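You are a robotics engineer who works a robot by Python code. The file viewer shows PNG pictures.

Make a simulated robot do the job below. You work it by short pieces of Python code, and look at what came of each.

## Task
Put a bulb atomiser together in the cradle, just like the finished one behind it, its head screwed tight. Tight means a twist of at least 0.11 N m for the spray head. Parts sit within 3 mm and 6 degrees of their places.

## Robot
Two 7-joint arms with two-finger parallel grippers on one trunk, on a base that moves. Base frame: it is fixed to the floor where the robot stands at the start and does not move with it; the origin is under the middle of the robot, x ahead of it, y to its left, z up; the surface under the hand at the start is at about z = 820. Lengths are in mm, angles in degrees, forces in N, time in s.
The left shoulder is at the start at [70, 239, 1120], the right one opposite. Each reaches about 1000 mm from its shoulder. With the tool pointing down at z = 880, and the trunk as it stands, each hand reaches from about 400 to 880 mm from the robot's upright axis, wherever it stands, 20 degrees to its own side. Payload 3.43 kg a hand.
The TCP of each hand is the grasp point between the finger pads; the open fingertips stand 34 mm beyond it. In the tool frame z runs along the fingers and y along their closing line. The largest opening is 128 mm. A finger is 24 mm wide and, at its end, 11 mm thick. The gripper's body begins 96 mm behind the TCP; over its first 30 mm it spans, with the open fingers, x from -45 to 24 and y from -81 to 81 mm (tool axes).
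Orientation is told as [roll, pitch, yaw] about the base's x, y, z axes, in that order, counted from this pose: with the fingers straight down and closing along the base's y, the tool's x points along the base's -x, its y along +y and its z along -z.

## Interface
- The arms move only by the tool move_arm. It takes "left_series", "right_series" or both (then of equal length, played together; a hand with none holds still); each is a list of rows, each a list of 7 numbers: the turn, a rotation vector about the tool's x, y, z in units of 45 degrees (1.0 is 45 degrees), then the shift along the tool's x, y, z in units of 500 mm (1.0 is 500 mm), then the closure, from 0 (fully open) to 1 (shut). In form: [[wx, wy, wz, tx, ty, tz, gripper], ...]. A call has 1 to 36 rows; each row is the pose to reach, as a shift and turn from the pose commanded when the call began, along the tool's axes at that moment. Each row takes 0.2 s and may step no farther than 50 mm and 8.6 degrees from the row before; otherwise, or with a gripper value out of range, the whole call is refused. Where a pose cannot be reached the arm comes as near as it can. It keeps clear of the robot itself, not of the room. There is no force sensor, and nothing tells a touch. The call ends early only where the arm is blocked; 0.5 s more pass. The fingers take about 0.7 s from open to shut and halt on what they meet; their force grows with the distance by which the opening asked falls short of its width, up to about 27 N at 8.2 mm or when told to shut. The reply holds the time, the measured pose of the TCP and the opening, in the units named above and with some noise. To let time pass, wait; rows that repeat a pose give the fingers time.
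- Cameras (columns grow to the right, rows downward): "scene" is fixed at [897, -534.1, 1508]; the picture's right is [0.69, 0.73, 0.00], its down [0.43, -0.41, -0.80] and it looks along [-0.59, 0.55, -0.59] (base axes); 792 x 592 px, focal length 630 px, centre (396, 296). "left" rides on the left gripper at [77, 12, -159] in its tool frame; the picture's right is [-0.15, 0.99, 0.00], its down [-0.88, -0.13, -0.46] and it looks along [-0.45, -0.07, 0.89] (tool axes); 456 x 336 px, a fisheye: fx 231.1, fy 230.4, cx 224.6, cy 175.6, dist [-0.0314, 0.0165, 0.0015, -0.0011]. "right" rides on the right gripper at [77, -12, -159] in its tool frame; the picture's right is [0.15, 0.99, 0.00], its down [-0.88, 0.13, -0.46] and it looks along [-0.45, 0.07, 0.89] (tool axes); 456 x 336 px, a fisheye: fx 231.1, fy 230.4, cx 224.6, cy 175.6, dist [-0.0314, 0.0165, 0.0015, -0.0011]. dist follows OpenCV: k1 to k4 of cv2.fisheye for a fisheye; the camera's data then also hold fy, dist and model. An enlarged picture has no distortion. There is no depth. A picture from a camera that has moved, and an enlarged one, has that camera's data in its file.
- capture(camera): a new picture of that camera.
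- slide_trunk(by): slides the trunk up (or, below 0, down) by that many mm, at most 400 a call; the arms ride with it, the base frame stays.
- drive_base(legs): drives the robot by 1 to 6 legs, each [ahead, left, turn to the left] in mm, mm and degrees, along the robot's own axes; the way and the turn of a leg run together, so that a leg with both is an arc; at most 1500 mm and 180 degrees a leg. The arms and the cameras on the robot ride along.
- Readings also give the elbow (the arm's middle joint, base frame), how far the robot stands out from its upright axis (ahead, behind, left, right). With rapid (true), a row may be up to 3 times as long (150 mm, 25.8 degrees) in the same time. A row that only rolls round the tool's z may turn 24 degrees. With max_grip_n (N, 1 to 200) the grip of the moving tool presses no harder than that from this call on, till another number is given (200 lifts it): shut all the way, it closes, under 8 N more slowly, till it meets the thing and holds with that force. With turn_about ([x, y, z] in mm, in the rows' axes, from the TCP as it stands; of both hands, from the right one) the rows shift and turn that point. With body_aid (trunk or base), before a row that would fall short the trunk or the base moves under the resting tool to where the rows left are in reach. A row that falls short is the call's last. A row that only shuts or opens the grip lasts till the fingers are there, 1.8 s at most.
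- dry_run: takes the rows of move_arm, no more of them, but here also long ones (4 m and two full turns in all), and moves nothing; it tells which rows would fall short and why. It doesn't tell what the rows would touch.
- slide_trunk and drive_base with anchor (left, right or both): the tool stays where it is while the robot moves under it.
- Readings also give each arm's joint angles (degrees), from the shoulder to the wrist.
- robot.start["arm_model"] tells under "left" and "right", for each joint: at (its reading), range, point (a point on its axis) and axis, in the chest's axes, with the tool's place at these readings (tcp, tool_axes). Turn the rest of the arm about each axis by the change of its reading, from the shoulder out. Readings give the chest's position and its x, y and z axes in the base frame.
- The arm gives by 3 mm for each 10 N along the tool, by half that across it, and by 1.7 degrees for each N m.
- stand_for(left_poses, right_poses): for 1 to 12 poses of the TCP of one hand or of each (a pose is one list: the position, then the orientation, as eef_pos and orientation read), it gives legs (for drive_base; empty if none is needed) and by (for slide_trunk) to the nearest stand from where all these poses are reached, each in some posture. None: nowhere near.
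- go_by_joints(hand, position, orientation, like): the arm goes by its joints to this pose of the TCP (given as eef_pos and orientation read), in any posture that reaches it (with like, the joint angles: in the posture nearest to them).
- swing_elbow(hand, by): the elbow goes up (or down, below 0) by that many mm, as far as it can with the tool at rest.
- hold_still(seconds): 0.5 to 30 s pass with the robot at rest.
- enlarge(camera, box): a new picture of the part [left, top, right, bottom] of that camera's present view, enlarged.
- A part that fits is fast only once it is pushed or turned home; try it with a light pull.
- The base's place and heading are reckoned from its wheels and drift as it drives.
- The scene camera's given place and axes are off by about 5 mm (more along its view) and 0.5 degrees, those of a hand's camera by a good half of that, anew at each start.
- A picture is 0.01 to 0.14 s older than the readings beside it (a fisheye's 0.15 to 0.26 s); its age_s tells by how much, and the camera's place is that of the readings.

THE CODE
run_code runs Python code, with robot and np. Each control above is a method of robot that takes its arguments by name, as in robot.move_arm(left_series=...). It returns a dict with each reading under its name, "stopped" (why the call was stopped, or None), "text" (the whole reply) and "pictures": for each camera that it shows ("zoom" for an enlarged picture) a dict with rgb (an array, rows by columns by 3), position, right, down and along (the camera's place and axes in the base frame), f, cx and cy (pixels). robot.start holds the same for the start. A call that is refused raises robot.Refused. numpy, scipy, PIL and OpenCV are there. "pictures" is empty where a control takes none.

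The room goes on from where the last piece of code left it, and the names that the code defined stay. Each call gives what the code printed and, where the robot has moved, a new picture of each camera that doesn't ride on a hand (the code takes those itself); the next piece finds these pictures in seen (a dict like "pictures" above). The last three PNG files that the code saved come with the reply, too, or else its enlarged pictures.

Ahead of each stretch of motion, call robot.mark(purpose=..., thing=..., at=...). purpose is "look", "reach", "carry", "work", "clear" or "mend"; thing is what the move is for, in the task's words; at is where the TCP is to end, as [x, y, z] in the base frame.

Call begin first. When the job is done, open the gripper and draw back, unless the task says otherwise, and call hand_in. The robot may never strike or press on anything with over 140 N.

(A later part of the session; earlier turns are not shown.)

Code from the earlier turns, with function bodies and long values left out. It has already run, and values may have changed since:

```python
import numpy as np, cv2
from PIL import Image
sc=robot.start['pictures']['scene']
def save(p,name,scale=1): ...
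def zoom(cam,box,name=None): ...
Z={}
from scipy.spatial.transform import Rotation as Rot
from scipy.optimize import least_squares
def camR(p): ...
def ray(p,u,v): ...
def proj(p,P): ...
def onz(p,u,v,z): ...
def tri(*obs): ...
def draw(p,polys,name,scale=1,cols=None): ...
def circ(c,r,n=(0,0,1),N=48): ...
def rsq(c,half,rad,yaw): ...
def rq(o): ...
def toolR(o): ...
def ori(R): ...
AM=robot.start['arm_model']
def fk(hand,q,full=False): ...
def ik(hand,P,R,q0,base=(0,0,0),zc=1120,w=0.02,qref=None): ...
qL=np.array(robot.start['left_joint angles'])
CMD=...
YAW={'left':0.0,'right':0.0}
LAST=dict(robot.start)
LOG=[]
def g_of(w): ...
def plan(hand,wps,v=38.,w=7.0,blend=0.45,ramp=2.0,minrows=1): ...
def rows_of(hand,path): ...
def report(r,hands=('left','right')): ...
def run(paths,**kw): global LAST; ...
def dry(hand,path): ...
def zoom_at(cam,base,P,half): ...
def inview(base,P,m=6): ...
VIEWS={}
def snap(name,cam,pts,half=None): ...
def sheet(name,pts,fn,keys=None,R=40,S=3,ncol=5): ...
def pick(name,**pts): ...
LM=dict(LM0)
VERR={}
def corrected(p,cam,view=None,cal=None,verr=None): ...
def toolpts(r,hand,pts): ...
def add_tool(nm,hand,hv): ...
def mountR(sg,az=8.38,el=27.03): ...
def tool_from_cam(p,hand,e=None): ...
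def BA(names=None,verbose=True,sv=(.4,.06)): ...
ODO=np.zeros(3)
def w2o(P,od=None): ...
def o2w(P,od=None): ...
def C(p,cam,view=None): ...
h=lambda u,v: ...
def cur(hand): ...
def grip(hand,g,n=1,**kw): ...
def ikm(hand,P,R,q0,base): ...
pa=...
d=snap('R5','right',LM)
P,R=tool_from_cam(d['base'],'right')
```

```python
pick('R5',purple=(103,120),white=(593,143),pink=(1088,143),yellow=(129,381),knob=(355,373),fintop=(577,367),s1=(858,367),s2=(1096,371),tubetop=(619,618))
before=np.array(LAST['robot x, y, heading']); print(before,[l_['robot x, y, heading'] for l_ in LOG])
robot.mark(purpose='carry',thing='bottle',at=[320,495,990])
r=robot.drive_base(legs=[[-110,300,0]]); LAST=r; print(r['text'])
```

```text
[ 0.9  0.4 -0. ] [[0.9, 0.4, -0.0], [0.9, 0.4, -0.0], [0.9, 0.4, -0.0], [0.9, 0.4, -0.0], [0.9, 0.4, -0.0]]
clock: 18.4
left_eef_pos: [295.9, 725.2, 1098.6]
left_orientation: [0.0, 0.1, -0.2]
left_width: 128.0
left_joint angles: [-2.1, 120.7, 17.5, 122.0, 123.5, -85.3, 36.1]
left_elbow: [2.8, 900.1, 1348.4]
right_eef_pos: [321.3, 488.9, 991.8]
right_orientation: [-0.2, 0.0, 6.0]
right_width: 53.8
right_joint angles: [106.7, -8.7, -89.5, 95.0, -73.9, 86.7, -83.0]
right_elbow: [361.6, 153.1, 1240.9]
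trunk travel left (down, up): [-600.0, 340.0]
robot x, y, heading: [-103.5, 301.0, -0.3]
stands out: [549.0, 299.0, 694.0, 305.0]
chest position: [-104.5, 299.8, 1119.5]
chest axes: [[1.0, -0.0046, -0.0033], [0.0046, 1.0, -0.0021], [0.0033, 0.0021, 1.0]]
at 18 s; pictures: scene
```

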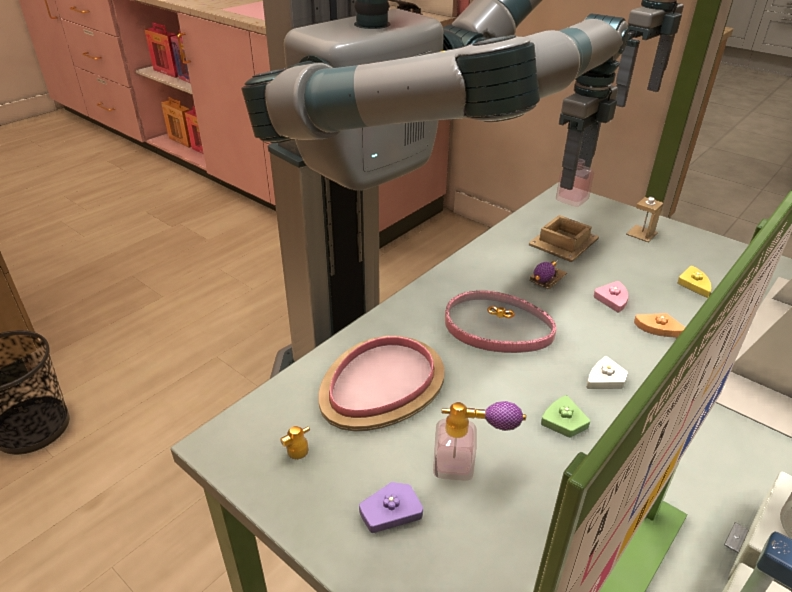

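```python
def snap2(name,cam,pts,half=None):
    d=snap(name,cam,{k:(w2o(v) if cam!='scene' else v) for k,v in pts.items()},half); d['drove']=True
    if cam!='scene':
        P,R=tool_from_cam(d['base'],cam); print(name,'cam-derived tool',P,ori(R),'off',P-CMD[cam][0])
    return d
def sheet2(name,fn,**kw): sheet(name,{k:w2o(v) for k,v in LM.items()},fn,**kw)
snap2('R6','right',LM);snap2('L6','left',LM)
save(VIEWS['R6']['base'],'z1.png',2)
sheet2('R6','z2.png',R=120,S=1);sheet2('L6','z3.png',R=120,S=1)
```

```text
R6 cam-derived tool [320.6  490.23 991.17] [-0.18 -0.08  6.02] off [-109.4   295.23    1.17]
L6 cam-derived tool [ 295.77  725.42 1098.16] [-0.02 -0.04 -0.16] off [-104.28  296.17    0.73]
at 18 s; pictures: z1.png, z2.png, z3.png
```

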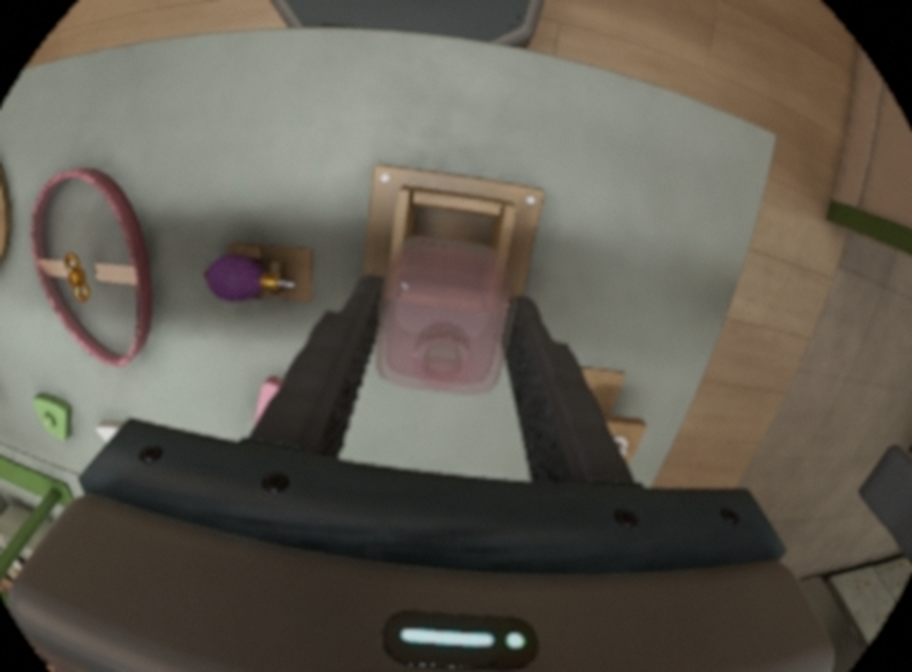

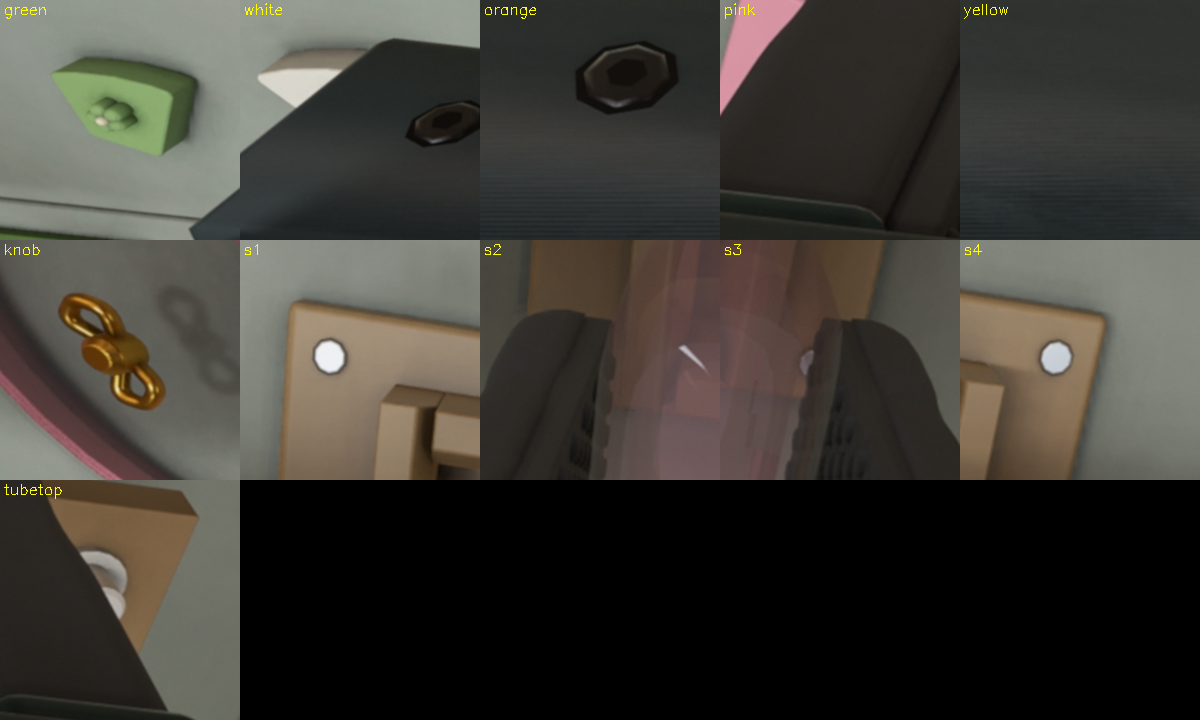

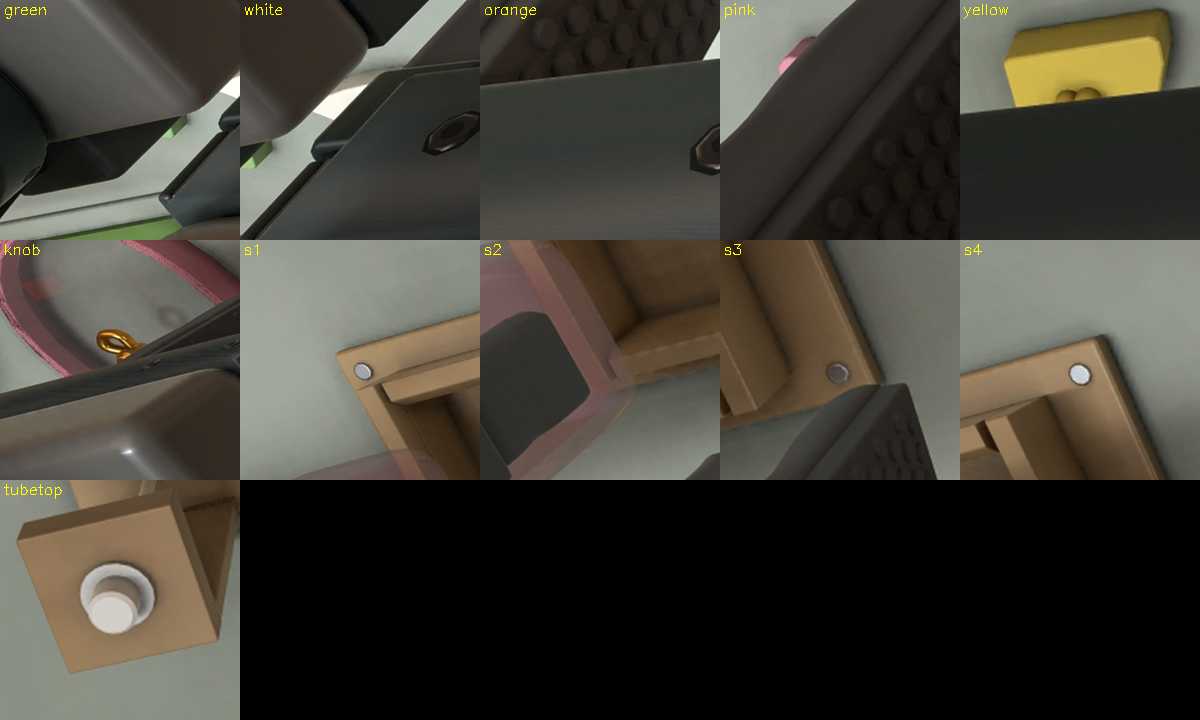

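```python
pick('R6',green=(101,121),knob=(96,355),s1=(330,356),s4=(1056,357))
pick('L6',s1=(363,371),s3=(838,373),s4=(1080,374),tubetop=(113,614))
BA(sv=(.7,.08))
SC=np.array([LM[k] for k in('s1','s2','s3','s4')]); CC=SC.mean(0)
yc=np.degrees(np.arctan2(*((SC[1]-SC[0])+(SC[2]-SC[3]))[1::-1])); yc2=np.degrees(np.arctan2(*((SC[2]-SC[1])+(SC[3]-SC[0]))[1::-1]))-90
print('cradle',CC,yc,yc2,'odo',w2o(CC),yc+ODO[2])
def W(p,cam,view=None):
    """picture with the camera's pose in the world (start) frame"""
    q=corrected(p,cam,view)
    if cam!='scene' and (view is None or VIEWS[view].get('drove')):
        Rz=Rot.from_euler('z',-ODO[2],degrees=True); q['position']=o2w(q['position'])
        for a in('right','down','along'): q[a]=Rz.apply(q[a])
    return q
def toolW(view):
    d=VIEWS[view]; P,R=tool_from_cam(d['base'],d['cam'],VERR.get(view))
    return (o2w(P),Rot.from_euler('z',-ODO[2],degrees=True)*R) if d.get('drove') else (P,R)
P,R=toolW('R6');print(P,ori(R))
YC=(yc+yc2)/2
def bottle_model(base,yaw): 
    b_=np.array(base,float); up=lambda z:b_+[0,0,z]
    return [rsq(up(0),27,9,yaw),rsq(up(53),27,9,yaw),circ(up(80.6),10.3),circ(up(80.6),7),circ(up(66.6),10.3)]
bb=P+R.apply([-2,0.4,69.5]); print('bottle bottom',bb)
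mod=bottle_model(bb,ori(R)[2]); cr=[rsq([CC[0],CC[1],855],37.7,.1,YC),rsq([CC[0],CC[1],855],30.7,.1,YC),rsq([CC[0],CC[1],826.5],27.7,.1,YC)]
cols=[(0,255,0)]*5+[(0,255,255)]*3
Z['S6']=zoom('scene',[490,150,650,270]);draw(W(Z['S6'],'scene'),mod+cr,'z1.png',1.3,cols)
Z['R6']=zoom_at('right',VIEWS['R6']['base'],w2o([320,495,890]),65);draw(W(Z['R6'],'right','R6'),mod+cr,'z2.png',2,cols)
Z['L6']=zoom_at('left',VIEWS['L6']['base'],w2o([320,495,910]),45);draw(W(Z['L6'],'left','L6'),mod+cr,'z3.png',2,cols)
```

```text
scene [-4.76  1.31 -1.25 -0.08 -0.38  0.31] +- [1.39 1.3  1.43 0.08 0.09 0.09]
left [ 0.82 -0.03 -2.99 -0.04  0.1  -0.07] +- [0.39 0.52 0.61 0.13 0.09 0.06]
right [ 2.36 -0.7   3.71  0.07 -0.04  0.11] +- [0.27 0.48 0.55 0.12 0.07 0.06]
fing [11.71  0.78 33.98] odo [ 1.26 -3.8  -0.13] [1.02 1.08 0.1 ]
{'L0': array([ 1.24,  0.27,  0.07,  0.01, -0.06,  0.02]), 'R0': array([-0.68,  0.29,  0.27,  0.01,  0.08, -0.02]), 'R1': array([ 0.94,  0.81, -0.44, -0.02,  0.01,  0.05]), 'R2': array([-0.57, -0.21,  0.08,  0.07, -0.07, -0.  ]), 'R5': array([-0.54, -1.25, -0.11, -0.09,  0.  ,  0.01]), 'R6': array([ 0.42,  0.11,  0.29,  0.  , -0.02, -0.02]), 'L6': array([-0.42, -0.11, -0.15, -0.02,  0.04, -0.  ])}
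{'purple': array([ 546.43, -209.5 ,  842.59]), 'green': array([608.97,  77.12, 843.31]), 'white': array([602.55, 199.21, 843.42]), 'orange': array([598.37, 376.08, 844.17]), 'pink': array([497.99, 393.48, 843.87]), 'yellow': array([579.26, 549.43, 844.33]), 'knob': array([404.68, 179.9 , 856.54]), 'headtop': array([ 388.56, -238.16,  860.25]), 'fintop': array([551.25, -98.57, 930.95]), 's1': array([285.43, 441.21, 827.92]), 's2': array([366.89, 449.78, 827.85]), 's3': array([356.18, 551.16, 828.08]), 'tubetop': array([415.3 , 646.79, 904.17]), 's4': array([274.63, 542.43, 827.96])}
rms 0.49650066903284173 {('R2', 'fintop'): array([ 0.25, -1.93]), ('R0', 'right', 5): array([0.45, 1.64]), ('R0', 'right', 7): array([-0.34, -2.24])}
cradle [320.78 496.15 827.95] 6.05937148120838 6.059291609427589 odo [322.05 492.35 827.95] 5.926022691630265
[319.81 494.11 991.49] [-0.18 -0.1   6.13]
bottle bottom [321.9  494.51 921.99]
at 18 s; pictures: z1.png, z2.png, z3.png
```

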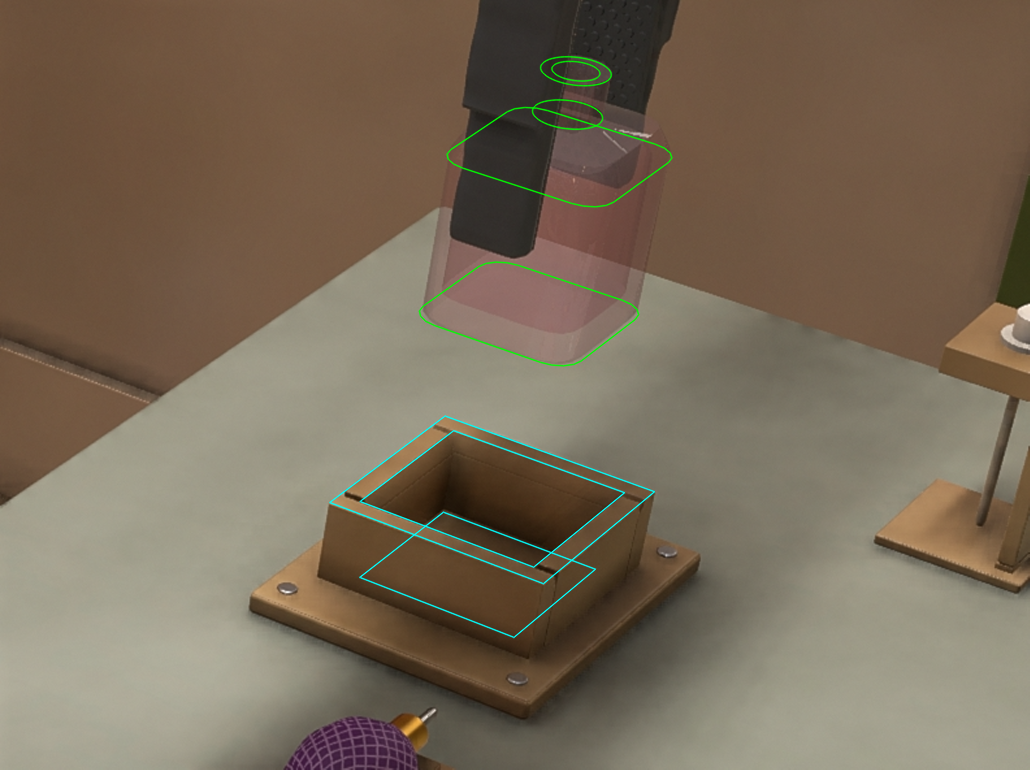

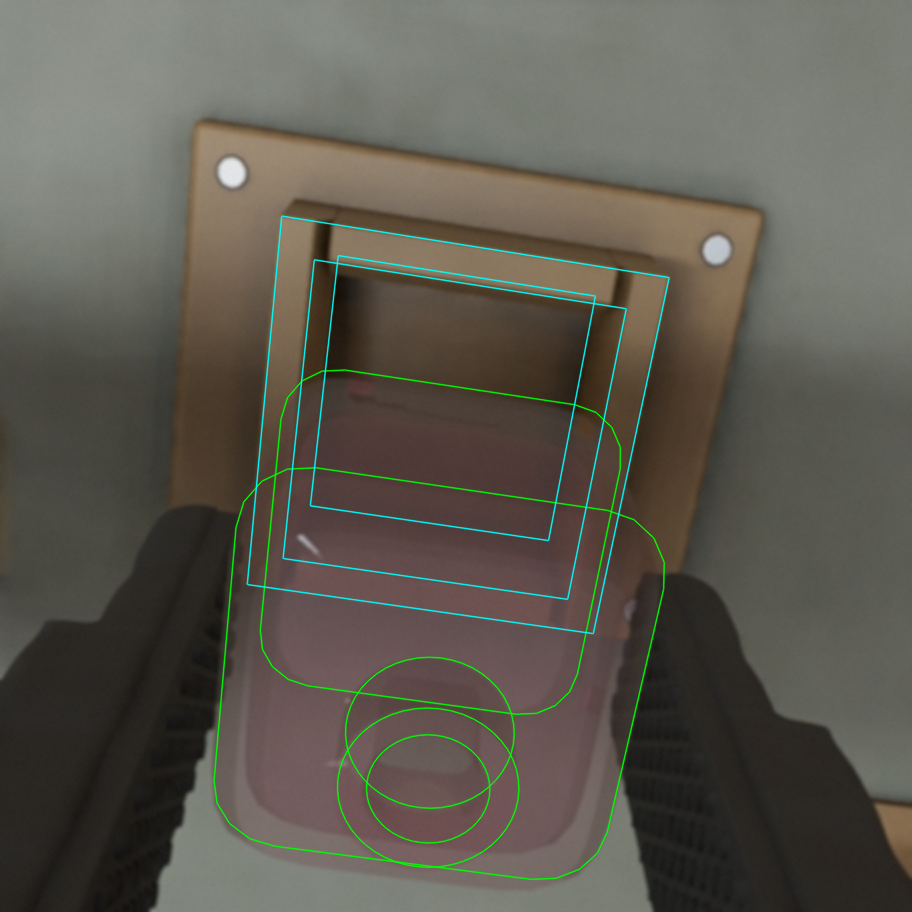

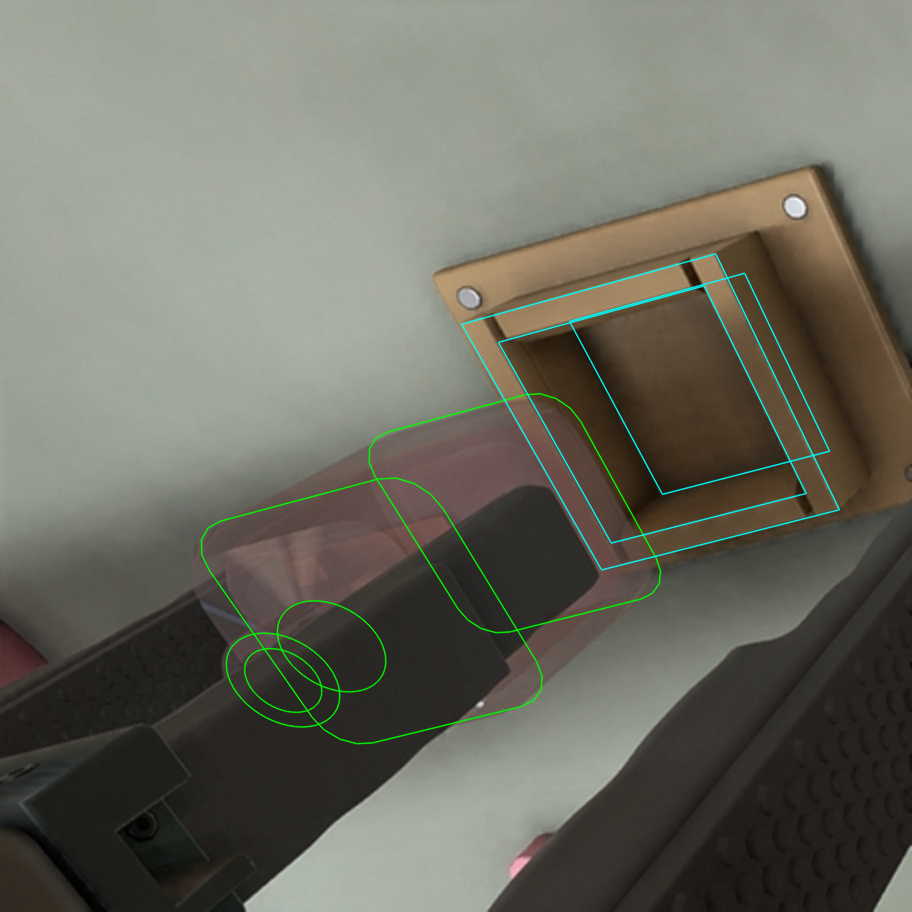

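```python
def report(r,hands=('left','right')):
    print('t',r['clock'],'stopped',r['stopped'])
    for h_ in hands:
        P=o2w(r[h_+'_eef_pos']); R=Rot.from_euler('z',-ODO[2],degrees=True)*toolR(r[h_+'_orientation'])
        print(' ',h_,P,ori(R),'w',r[h_+'_width'],'q',r[h_+'_joint angles'],'| off',P-CMD[h_][0],(R*CMD[h_][1].inv()).as_rotvec(degrees=True))
def snap2(name,cam,pts,half=None):
    d=snap(name,cam,{k:(w2o(v) if cam!='scene' else v) for k,v in pts.items()},half); d['drove']=True
    if cam!='scene':
        P,R=toolW(name); print(name,'cam-derived tool',P,ori(R),'off',P-CMD[cam][0])
    return d
PR,RR=toolW('R6'); PL,RL=toolW('L6'); print(PL,ori(RL))
# commanded poses, in the world frame
CMD['right']=[PR.copy(),toolR([0,0,5.9]),1.0]; YAW['right']=5.9
CMD['left']=[PL.copy(),toolR([0,0,-0.1]),0.0]; YAW['left']=-0.1
T=PR+[CC[0]-bb[0],CC[1]-bb[1],826.0-bb[2]]; print(T)
robot.mark(purpose='carry',thing='bottle',at=w2o(T).tolist())
p1=plan('right',[(T+[0,0,60],[0.1,0,5.9],1),(T,[0.1,0,5.9],1)],v=13,ramp=2.5)
print(p1[:,:3]); r=run({'right':p1})
snap2('R7','right',LM);snap2('L7','left',LM)
mod=bottle_model([CC[0],CC[1],826.5],YC)
Z['S7']=zoom('scene',[500,170,632,269]);draw(W(Z['S7'],'scene'),mod,'z1.png',1.3)
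Z['R7']=zoom_at('right',VIEWS['R7']['base'],w2o([320,495,860]),75);draw(W(Z['R7'],'right','R7'),mod,'z2.png',2)
Z['L7']=zoom_at('left',VIEWS['L7']['base'],w2o([320,495,870]),35);draw(W(Z['L7'],'left','L6'),mod,'z3.png',2)
```

```text
[ 293.43  728.97 1097.96] [-0.05  0.   -0.03]
[318.69 495.74 895.5 ]
[[319.73 494.23 988.96]
 [319.5  494.57 981.39]
 [319.11 495.14 968.77]
 [318.83 495.54 956.15]
 [318.7  495.73 943.51]
 [318.69 495.74 930.88]
 [318.69 495.74 918.24]
 [318.69 495.74 905.61]
 [318.69 495.74 898.02]
 [318.69 495.74 895.5 ]]
t 20.8 stopped None
  right [318.54 496.29 898.  ] [-0.2   0.1   6.13] w 53.8 q [99.4, -9.7, -96.5, 97.1, -81.9, 81.0, -80.6] | off [-0.16  0.55  2.5 ] [-0.31  0.07  0.23]
R7 cam-derived tool [317.71 496.18 897.32] [-0.16  0.11  6.11] off [-0.98  0.44  1.82]
L7 cam-derived tool [ 293.72  729.41 1098.18] [-0.03 -0.06 -0.04] off [0.29 0.44 0.23]
at 21 s; pictures: scene, z1.png, z2.png, z3.png
```

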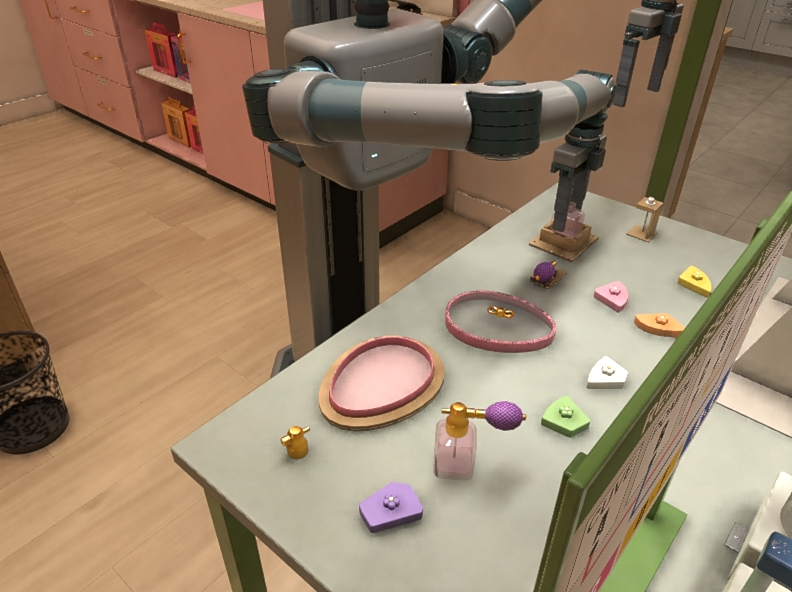

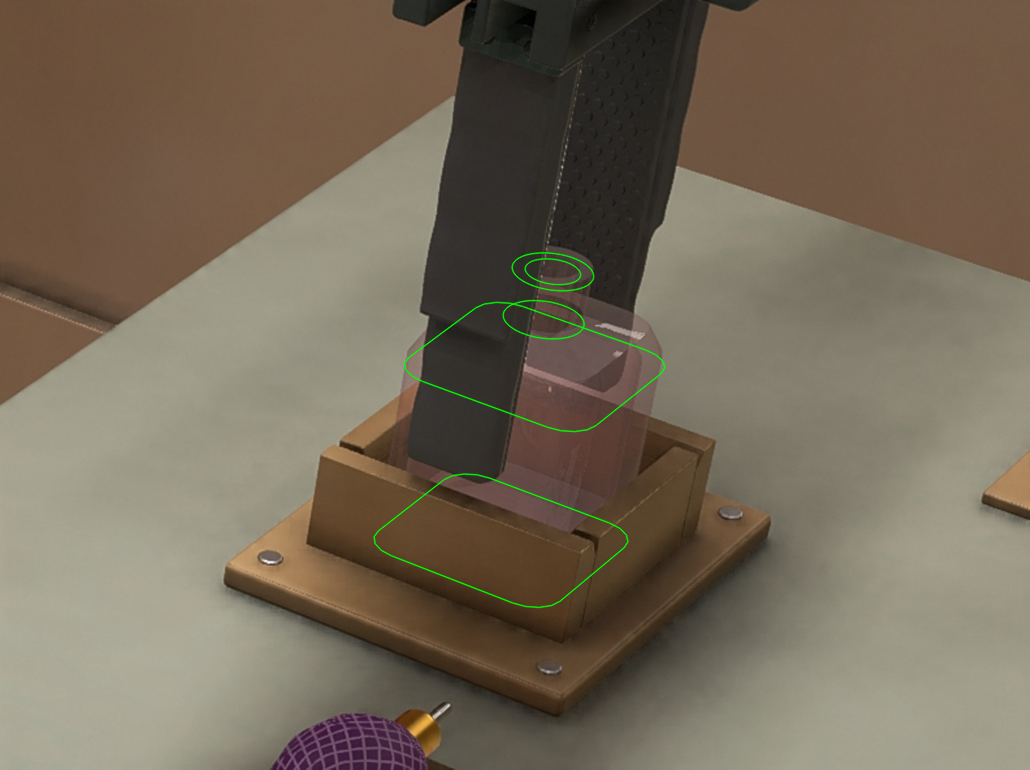

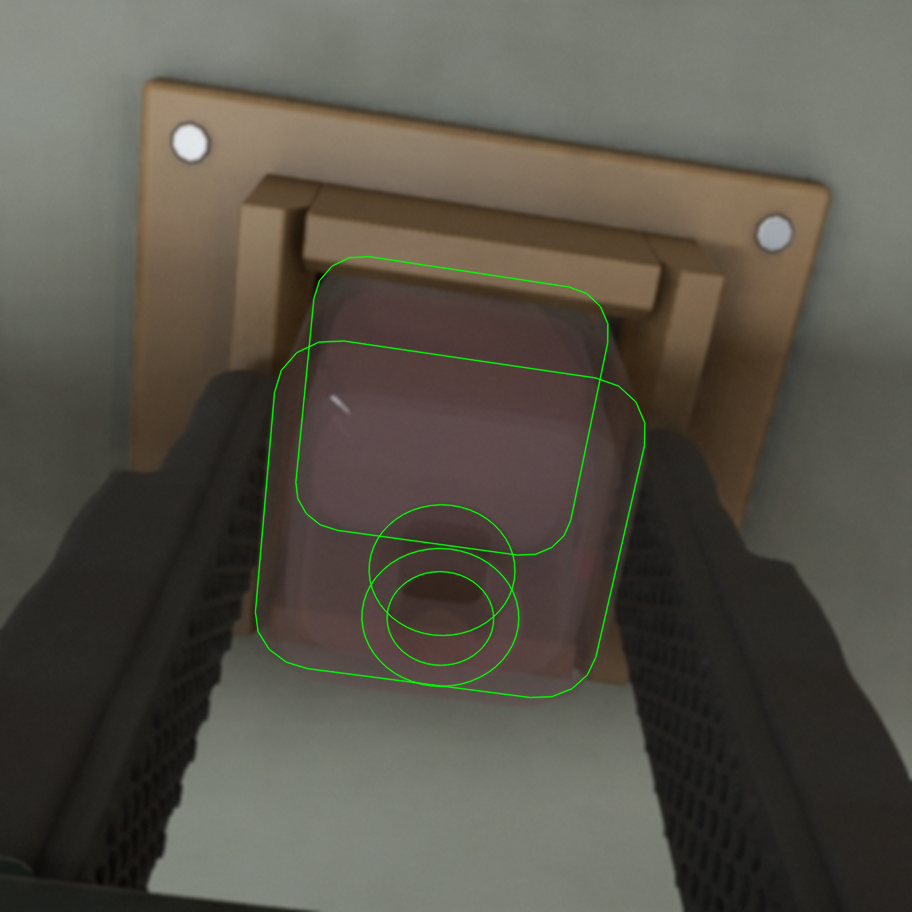

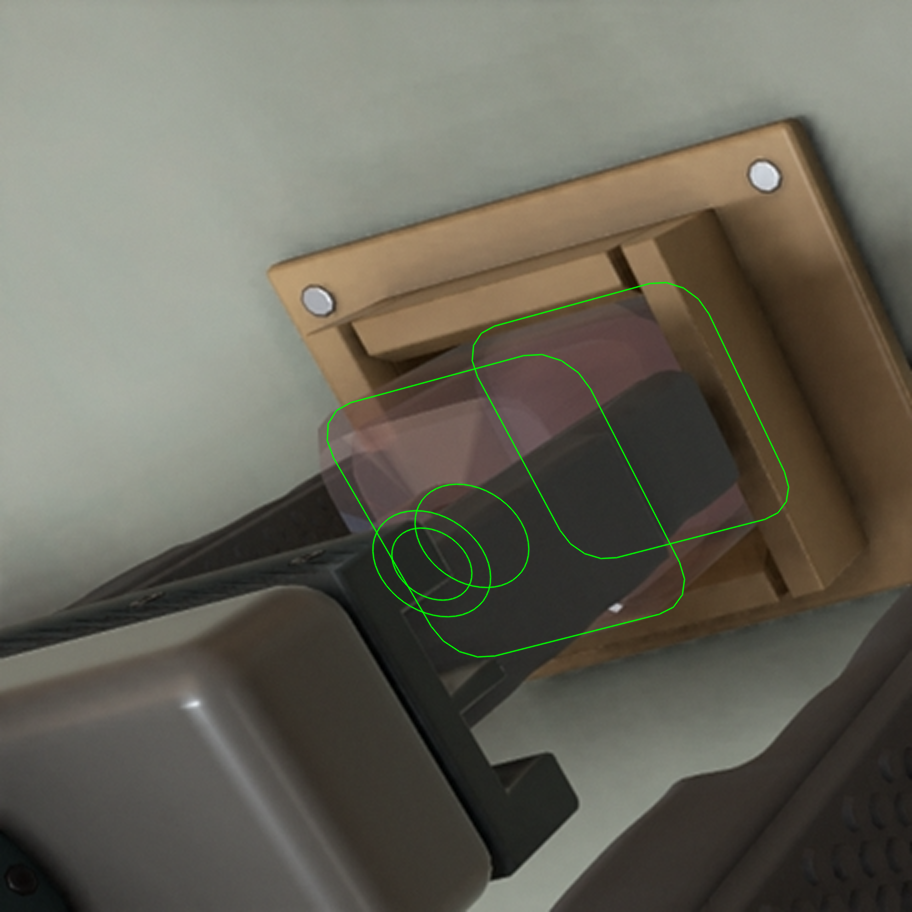

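```python
hs,hr=W(Z['head'],'scene'),C(Z['R_head'],'right','R0')
so,e1=tri((hs,312,304),(hr,205,249)); no,e2=tri((hs,476,217),(hr,292,272)); print(so,no,e1,e2,np.degrees(np.arctan2(*(no-so)[1::-1])),LM['headtop'])
ts,tl=W(Z['tube'],'scene'),C(Z['L_tube'],'left','L0')
print('flange',tri((ts,423,195),(tl,246,268)),'tip',tri((ts,376,370),(tl,162,243)),'plate',tri((ts,454,240),(tl,191,328)),LM['tubetop'])
HT=LM['headtop'].copy(); TT=LM['tubetop'].copy()
x0=cur('right'); x0[6]=g_of(76)
CMD['right'][2]=g_of(76)
pr=plan('right',[(x0[:3]+[0,0,95],[0,0,4],g_of(76)),([390,-200,975],[0,0,-92],g_of(64)),([HT[0],HT[1],925],[0,0,-96.7],g_of(64))],v=42,ramp=2.5)
CMD['right'][2]=1.0
pr=np.r_[[x0],pr]
pl=plan('left',[([TT[0]-8,TT[1]+6,1030],[0,0,5],g_of(50)),([TT[0],TT[1],975],[0,0,6],g_of(44))],v=16,ramp=3)
pl=np.r_[[cur('left')]*6,pl]
print(np.c_[pr[:,:3],pr[:,5]].round(),pl[:,:3].round()); dry('right',pr);dry('left',pl)
```

```text
[ 386.88 -259.89  850.33] [ 391.74 -218.14  850.97] [0.27 0.27] [0.45 0.45] 83.35439905341457 [ 388.56 -238.16  860.25]
flange (array([415.68, 647.06, 895.12]), array([0.05, 0.05])) tip (array([416.35, 646.78, 825.62]), array([0.04, 0.04])) plate (array([437.17, 629.68, 892.58]), array([0.1, 0.1])) [415.3  646.79 904.17]
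[[ 319.  496.  895.    6.]
 [ 319.  496.  904.    6.]
 [ 319.  496.  928.    5.]
 [ 319.  492.  968.    4.]
 [ 322.  461.  989.   -1.]
 [ 326.  420.  989.   -6.]
 [ 331.  380.  988.  -12.]
 [ 335.  339.  987.  -18.]
 [ 339.  299.  986.  -23.]
 [ 343.  259.  985.  -29.]
 [ 347.  218.  984.  -34.]
 [ 351.  178.  983.  -40.]
 [ 355.  137.  983.  -45.]
 [ 360.   97.  982.  -51.]
 [ 364.   56.  981.  -57.]
 [ 368.   16.  980.  -62.]
 [ 372.  -24.  979.  -68.]
 [ 376.  -65.  978.  -73.]
 [ 380. -105.  977.  -79.]
 [ 384. -146.  976.  -85.]
 [ 388. -186.  974.  -90.]
 [ 389. -218.  951.  -94.]
 [ 389. -233.  931.  -96.]
 [ 389. -238.  925.  -97.]] [[ 293.  729. 1098.]
 [ 293.  729. 1098.]
 [ 293.  729. 1098.]
 [ 293.  729. 1098.]
 [ 293.  729. 1098.]
 [ 293.  729. 1098.]
 [ 295.  728. 1097.]
 [ 301.  724. 1093.]
 [ 311.  717. 1087.]
 [ 323.  709. 1080.]
 [ 335.  701. 1073.]
 [ 346.  694. 1066.]
 [ 358.  686. 1059.]
 [ 370.  678. 1052.]
 [ 382.  670. 1045.]
 [ 393.  662. 1038.]
 [ 403.  656. 1028.]
 [ 409.  651. 1014.]
 [ 412.  649.  998.]
 [ 414.  648.  985.]
 [ 415.  647.  978.]
 [ 415.  647.  975.]]
24 rows: every row is in reach
22 rows: every row is in reach
at 21 s; pictures: scene
```

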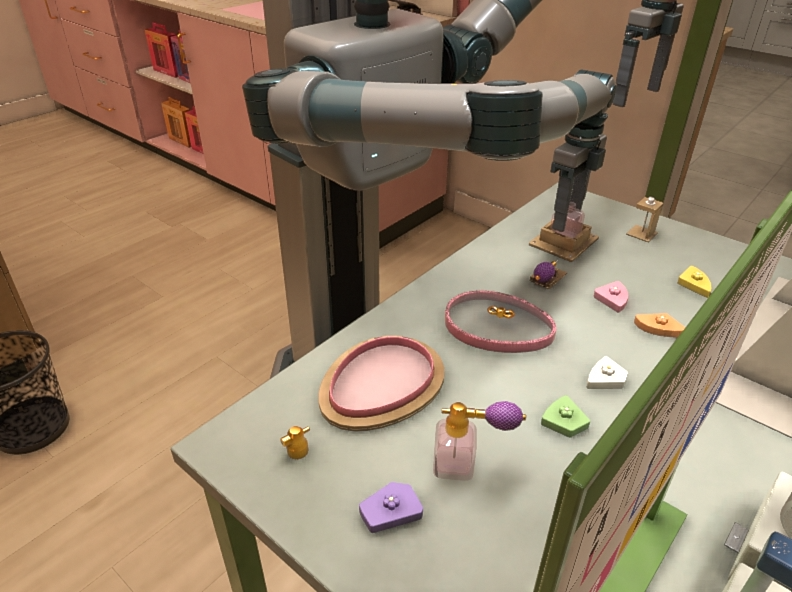

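```python
robot.mark(purpose='clear',thing='bottle',at=w2o(x0[:3]).tolist())
r=grip('right',g_of(76))
robot.mark(purpose='reach',thing='dip tube (left hand) and spray head (right hand)',at=w2o([TT[0],TT[1],931]).tolist())
r=run({'right':pr[1:],'left':pl[1:]})
snap2('R8','right',LM);snap2('L8','left',LM)
sheet2('R8','z2.png',R=120,S=1);sheet2('L8','z3.png',R=120,S=1)
Z['S8']=zoom('scene',[540,150,700,270],'z1.png')
```

```text
t 21.4 stopped None
  right [318.94 496.69 896.5 ] [-0.2   0.2   6.03] w 75.7 q [99.2, -9.7, -96.6, 97.0, -81.9, 81.0, -80.7] | off [0.24 0.95 1.  ] [-0.32  0.17  0.13]
t 27.6 stopped None
  right [ 391.85 -238.94  929.6 ] [  0.2    0.1  -96.57] w 64.5 q [108.9, 78.9, -104.9, 105.0, -85.7, 92.4, -57.8] | off [ 3.28 -0.78  4.6 ] [ 0.08 -0.21  0.13]
  left [414.59 646.52 975.5 ] [-0.    0.1   5.73] w 45.3 q [-36.9, 133.5, 30.0, 115.2, 116.5, -63.7, 49.6] | off [-0.71 -0.27  0.5 ] [-0.01  0.1  -0.27]
R8 cam-derived tool [ 391.02 -237.93  928.6 ] [ -0.06  -0.01 -96.57] off [2.45 0.23 3.6 ]
L8 cam-derived tool [414.26 646.3  974.53] [0.04 0.04 5.74] off [-1.04 -0.49 -0.47]
at 28 s; pictures: scene, z2.png, z3.png, z1.png
```

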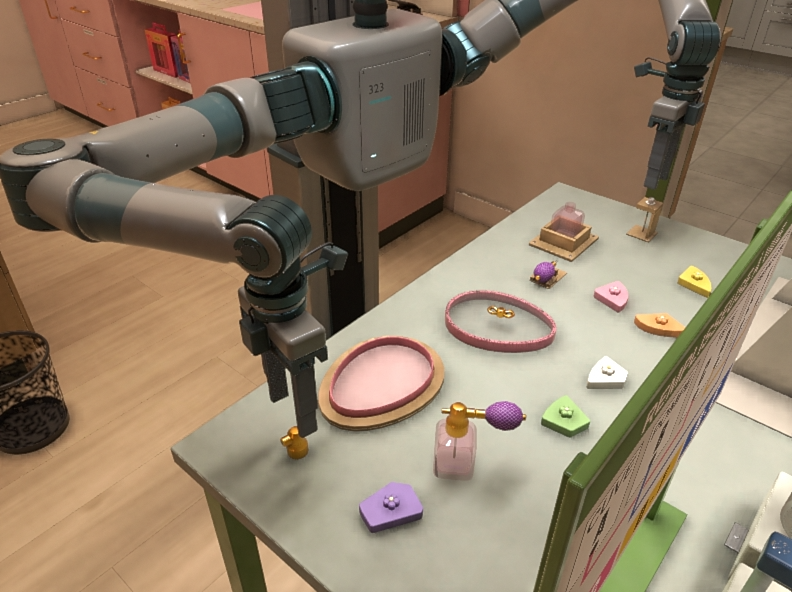

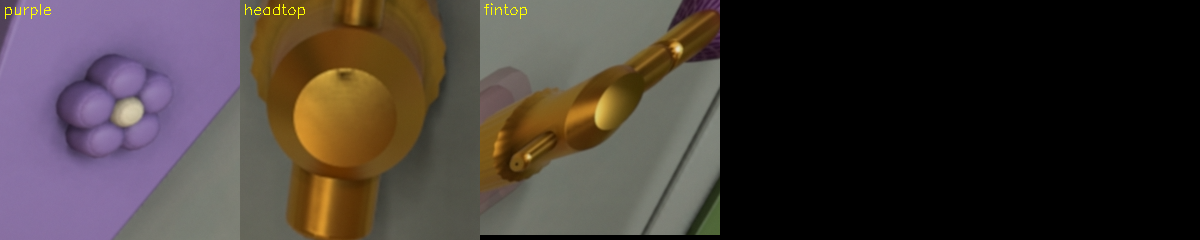

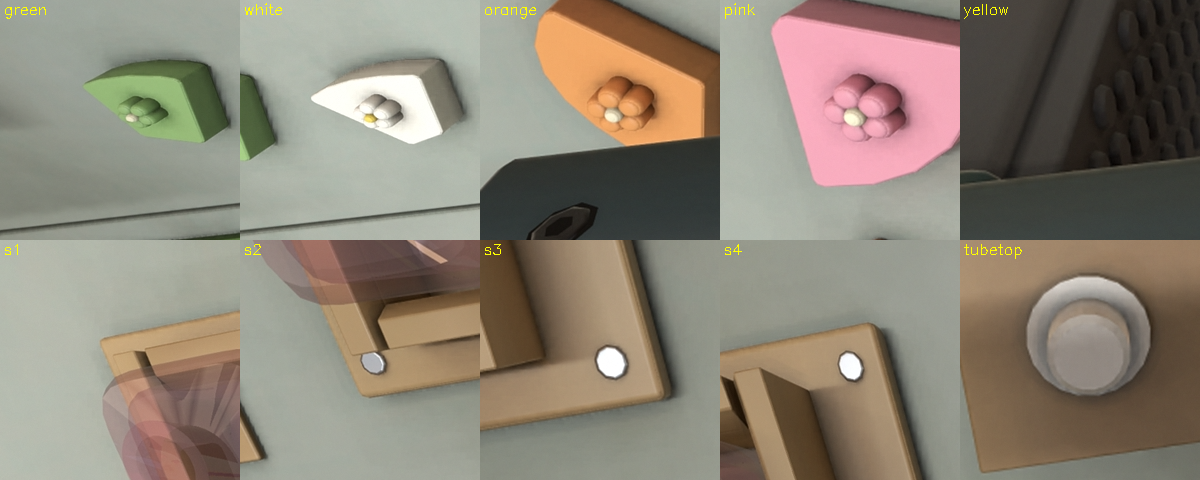

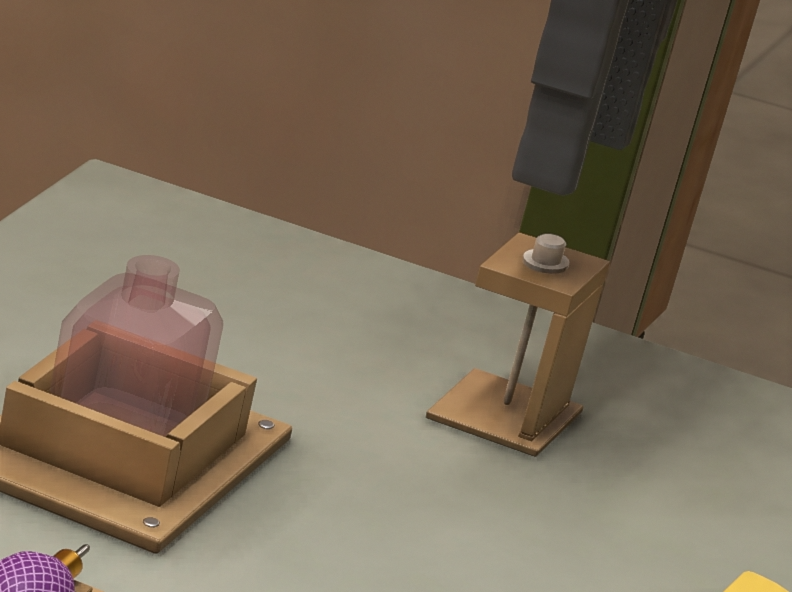

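```python
pick('R8',purple=(127,112),headtop=(345,117),fintop=(619,103))
pick('L8',green=(131,118),white=(370,118),orange=(612,116),pink=(854,117),s2=(373,362),s3=(611,362),s4=(851,366),tubetop=(1088,352))
BA(sv=(.7,.08))
for v in('R8','L8'): P,R=toolW(v); print(v,P,ori(R))
def zW(view,P,half):
    d=VIEWS[view]; return W(zoom_at(d['cam'],d['base'],w2o(P),half),d['cam'],view)
def zS(P,half=49): return W(zoom_at('scene',sc,P,half),'scene')
def gam(fn,g=0.7):
    im=np.array(Image.open(fn)).astype(float); Image.fromarray((255*(im/255)**g).astype(np.uint8)).save(fn)
Z['L8n']=zW('L8',[CC[0],CC[1],905],22); save(Z['L8n'],'z1.png',2)
Z['S8n']=zS([CC[0],CC[1],900],25); save(Z['S8n'],'z2.png')
Z['S8t']=zS([TT[0],TT[1],915],35); save(Z['S8t'],'z3.png')
```

```text
scene [-4.36  0.46 -1.43 -0.04 -0.36  0.29] +- [1.32 1.22 1.2  0.08 0.08 0.08]
left [ 0.75  0.18 -2.88 -0.09  0.08 -0.05] +- [0.33 0.49 0.54 0.12 0.08 0.06]
right [ 2.48 -0.77  3.81  0.08 -0.01  0.12] +- [0.24 0.44 0.51 0.11 0.06 0.05]
fing [11.7   0.75 33.99] odo [ 0.76 -2.81 -0.08] [0.78 0.71 0.06]
{'L0': array([ 1.2 ,  0.16, -0.05, -0.03, -0.1 ,  0.02]), 'R0': array([-0.62,  0.33,  0.48, -0.01,  0.08, -0.01]), 'R1': array([ 0.9 ,  0.9 , -0.3 , -0.02,  0.02,  0.04]), 'R2': array([-0.59, -0.13,  0.32,  0.07, -0.06, -0.01]), 'R5': array([-0.52, -1.47, -0.12, -0.08,  0.  ,  0.02]), 'R6': array([ 0.02,  0.66,  0.35,  0.02, -0.  ,  0.02]), 'L6': array([-0.63,  0.23, -0.38, -0.  ,  0.06,  0.01]), 'R8': array([-0.01, -0.08, -1.02, -0.02,  0.  , -0.02]), 'L8': array([ 0.61, -0.87,  0.59, -0.02, -0.  , -0.  ])}
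{'purple': array([ 546.42, -209.4 ,  842.73]), 'green': array([609.  ,  76.9 , 843.57]), 'white': array([602.57, 199.03, 843.51]), 'orange': array([598.4 , 375.92, 844.09]), 'pink': array([498.  , 393.27, 843.74]), 'yellow': array([579.24, 549.19, 844.15]), 'knob': array([404.74, 179.68, 856.63]), 'headtop': array([ 388.72, -238.42,  860.79]), 'fintop': array([551.32, -98.6 , 931.22]), 's1': array([285.49, 440.91, 827.7 ]), 's2': array([366.94, 449.43, 827.76]), 's3': array([356.27, 550.86, 827.83]), 'tubetop': array([415.22, 646.46, 903.92]), 's4': array([274.72, 542.2 , 827.58])}
rms 0.49948754873453943 {('R2', 'fintop'): array([ 0.33, -1.66]), ('R6', 'knob'): array([-0.12,  1.51]), ('R0', 'right', 5): array([0.37, 1.57]), ('R0', 'right', 7): array([-0.4 , -2.37])}
R8 [ 390.74 -239.12  927.61] [ -0.06  -0.03 -96.65]
L8 [415.54 644.3  975.13] [0.02 0.04 5.68]
at 28 s; pictures: z1.png, z2.png, z3.png
```

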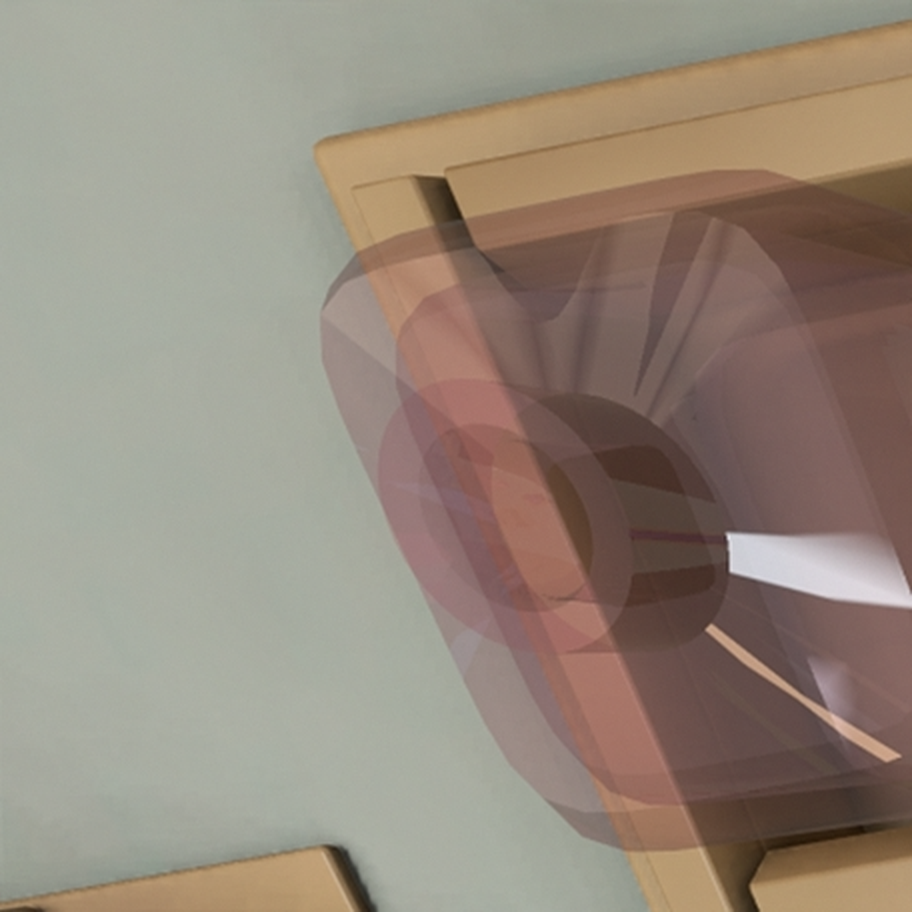

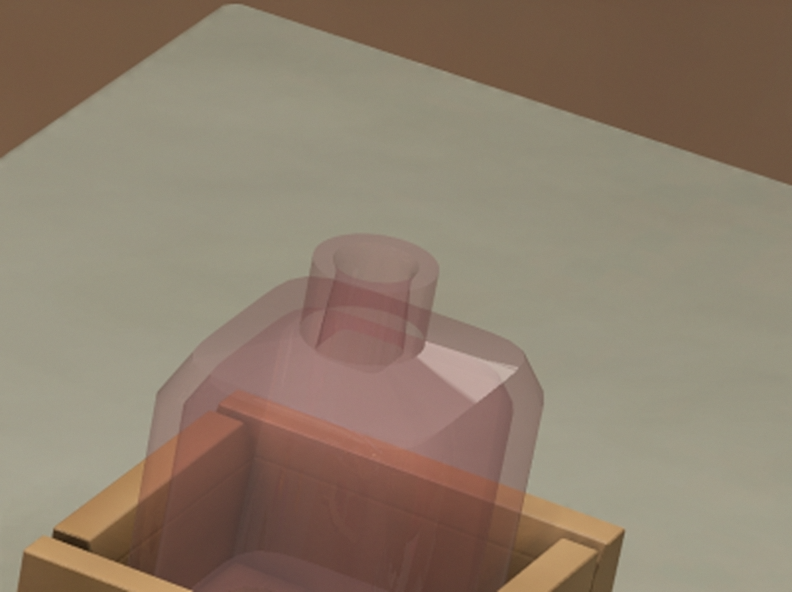

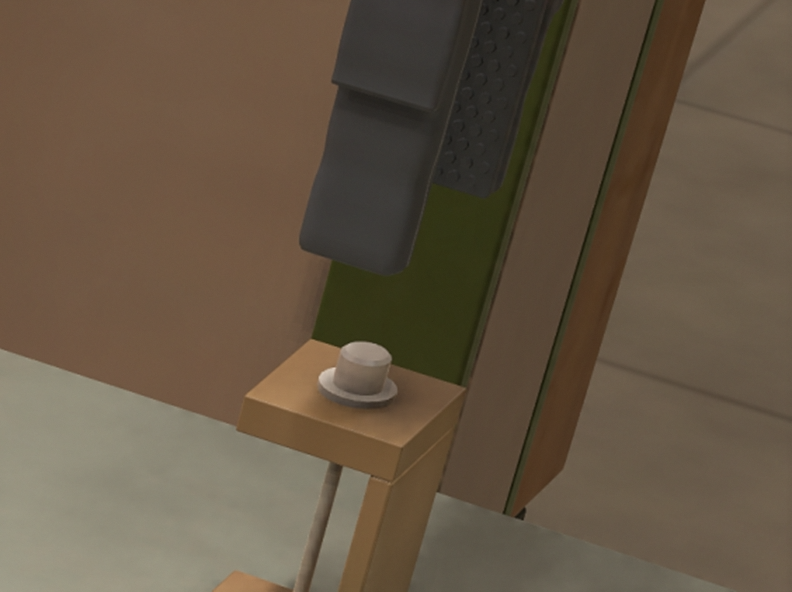

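```python
NK,e=tri((Z['S8n'],375.5,264),(Z['L8n'],*h(506,516))); print('neck',NK,e)
def tips(P,R,w): return P+R.apply([[sx*11.7,sy*(w/2+.75),34] for sy in(1,-1) for sx in(1,-1)])
P,R=toolW('L8'); print(proj(Z['S8t'],tips(P,R,LAST['left_width'])))
TT=LM['tubetop'].copy()
CMD['left'][0]=P.copy()
robot.mark(purpose='reach',thing='dip tube',at=w2o([TT[0],TT[1],930.5]).tolist())
r=run({'left':plan('left',[([TT[0],TT[1],930.3],[0,0,6],g_of(28))],v=14)})
snap2('L9','left',LM);sheet2('L9','z3.png',R=120,S=1)
Z['S9t']=zS([TT[0],TT[1],900],25); save(Z['S9t'],'z2.png')
Z['L9t']=zW('L9',TT,25); save(Z['L9t'],'z1.png',2)
```

```text
neck [320.8  494.95 908.61] [0.16 0.16]
[[392.05 169.67]
 [486.1  198.26]
 [312.81 234.36]
 [408.23 264.23]]
t 29.6 stopped None
  left [415.24 646.94 930.5 ] [-0.1   0.2   5.98] w 28.2 q [-41.1, 133.6, 28.0, 116.4, 112.2, -58.7, 51.9] | off [0.02 0.48 0.2 ] [-0.12  0.19 -0.02]
L9 cam-derived tool [413.18 646.49 931.21] [0.07 0.2  5.94] off [-2.04  0.03  0.91]
at 30 s; pictures: scene, z3.png, z2.png, z1.png
```

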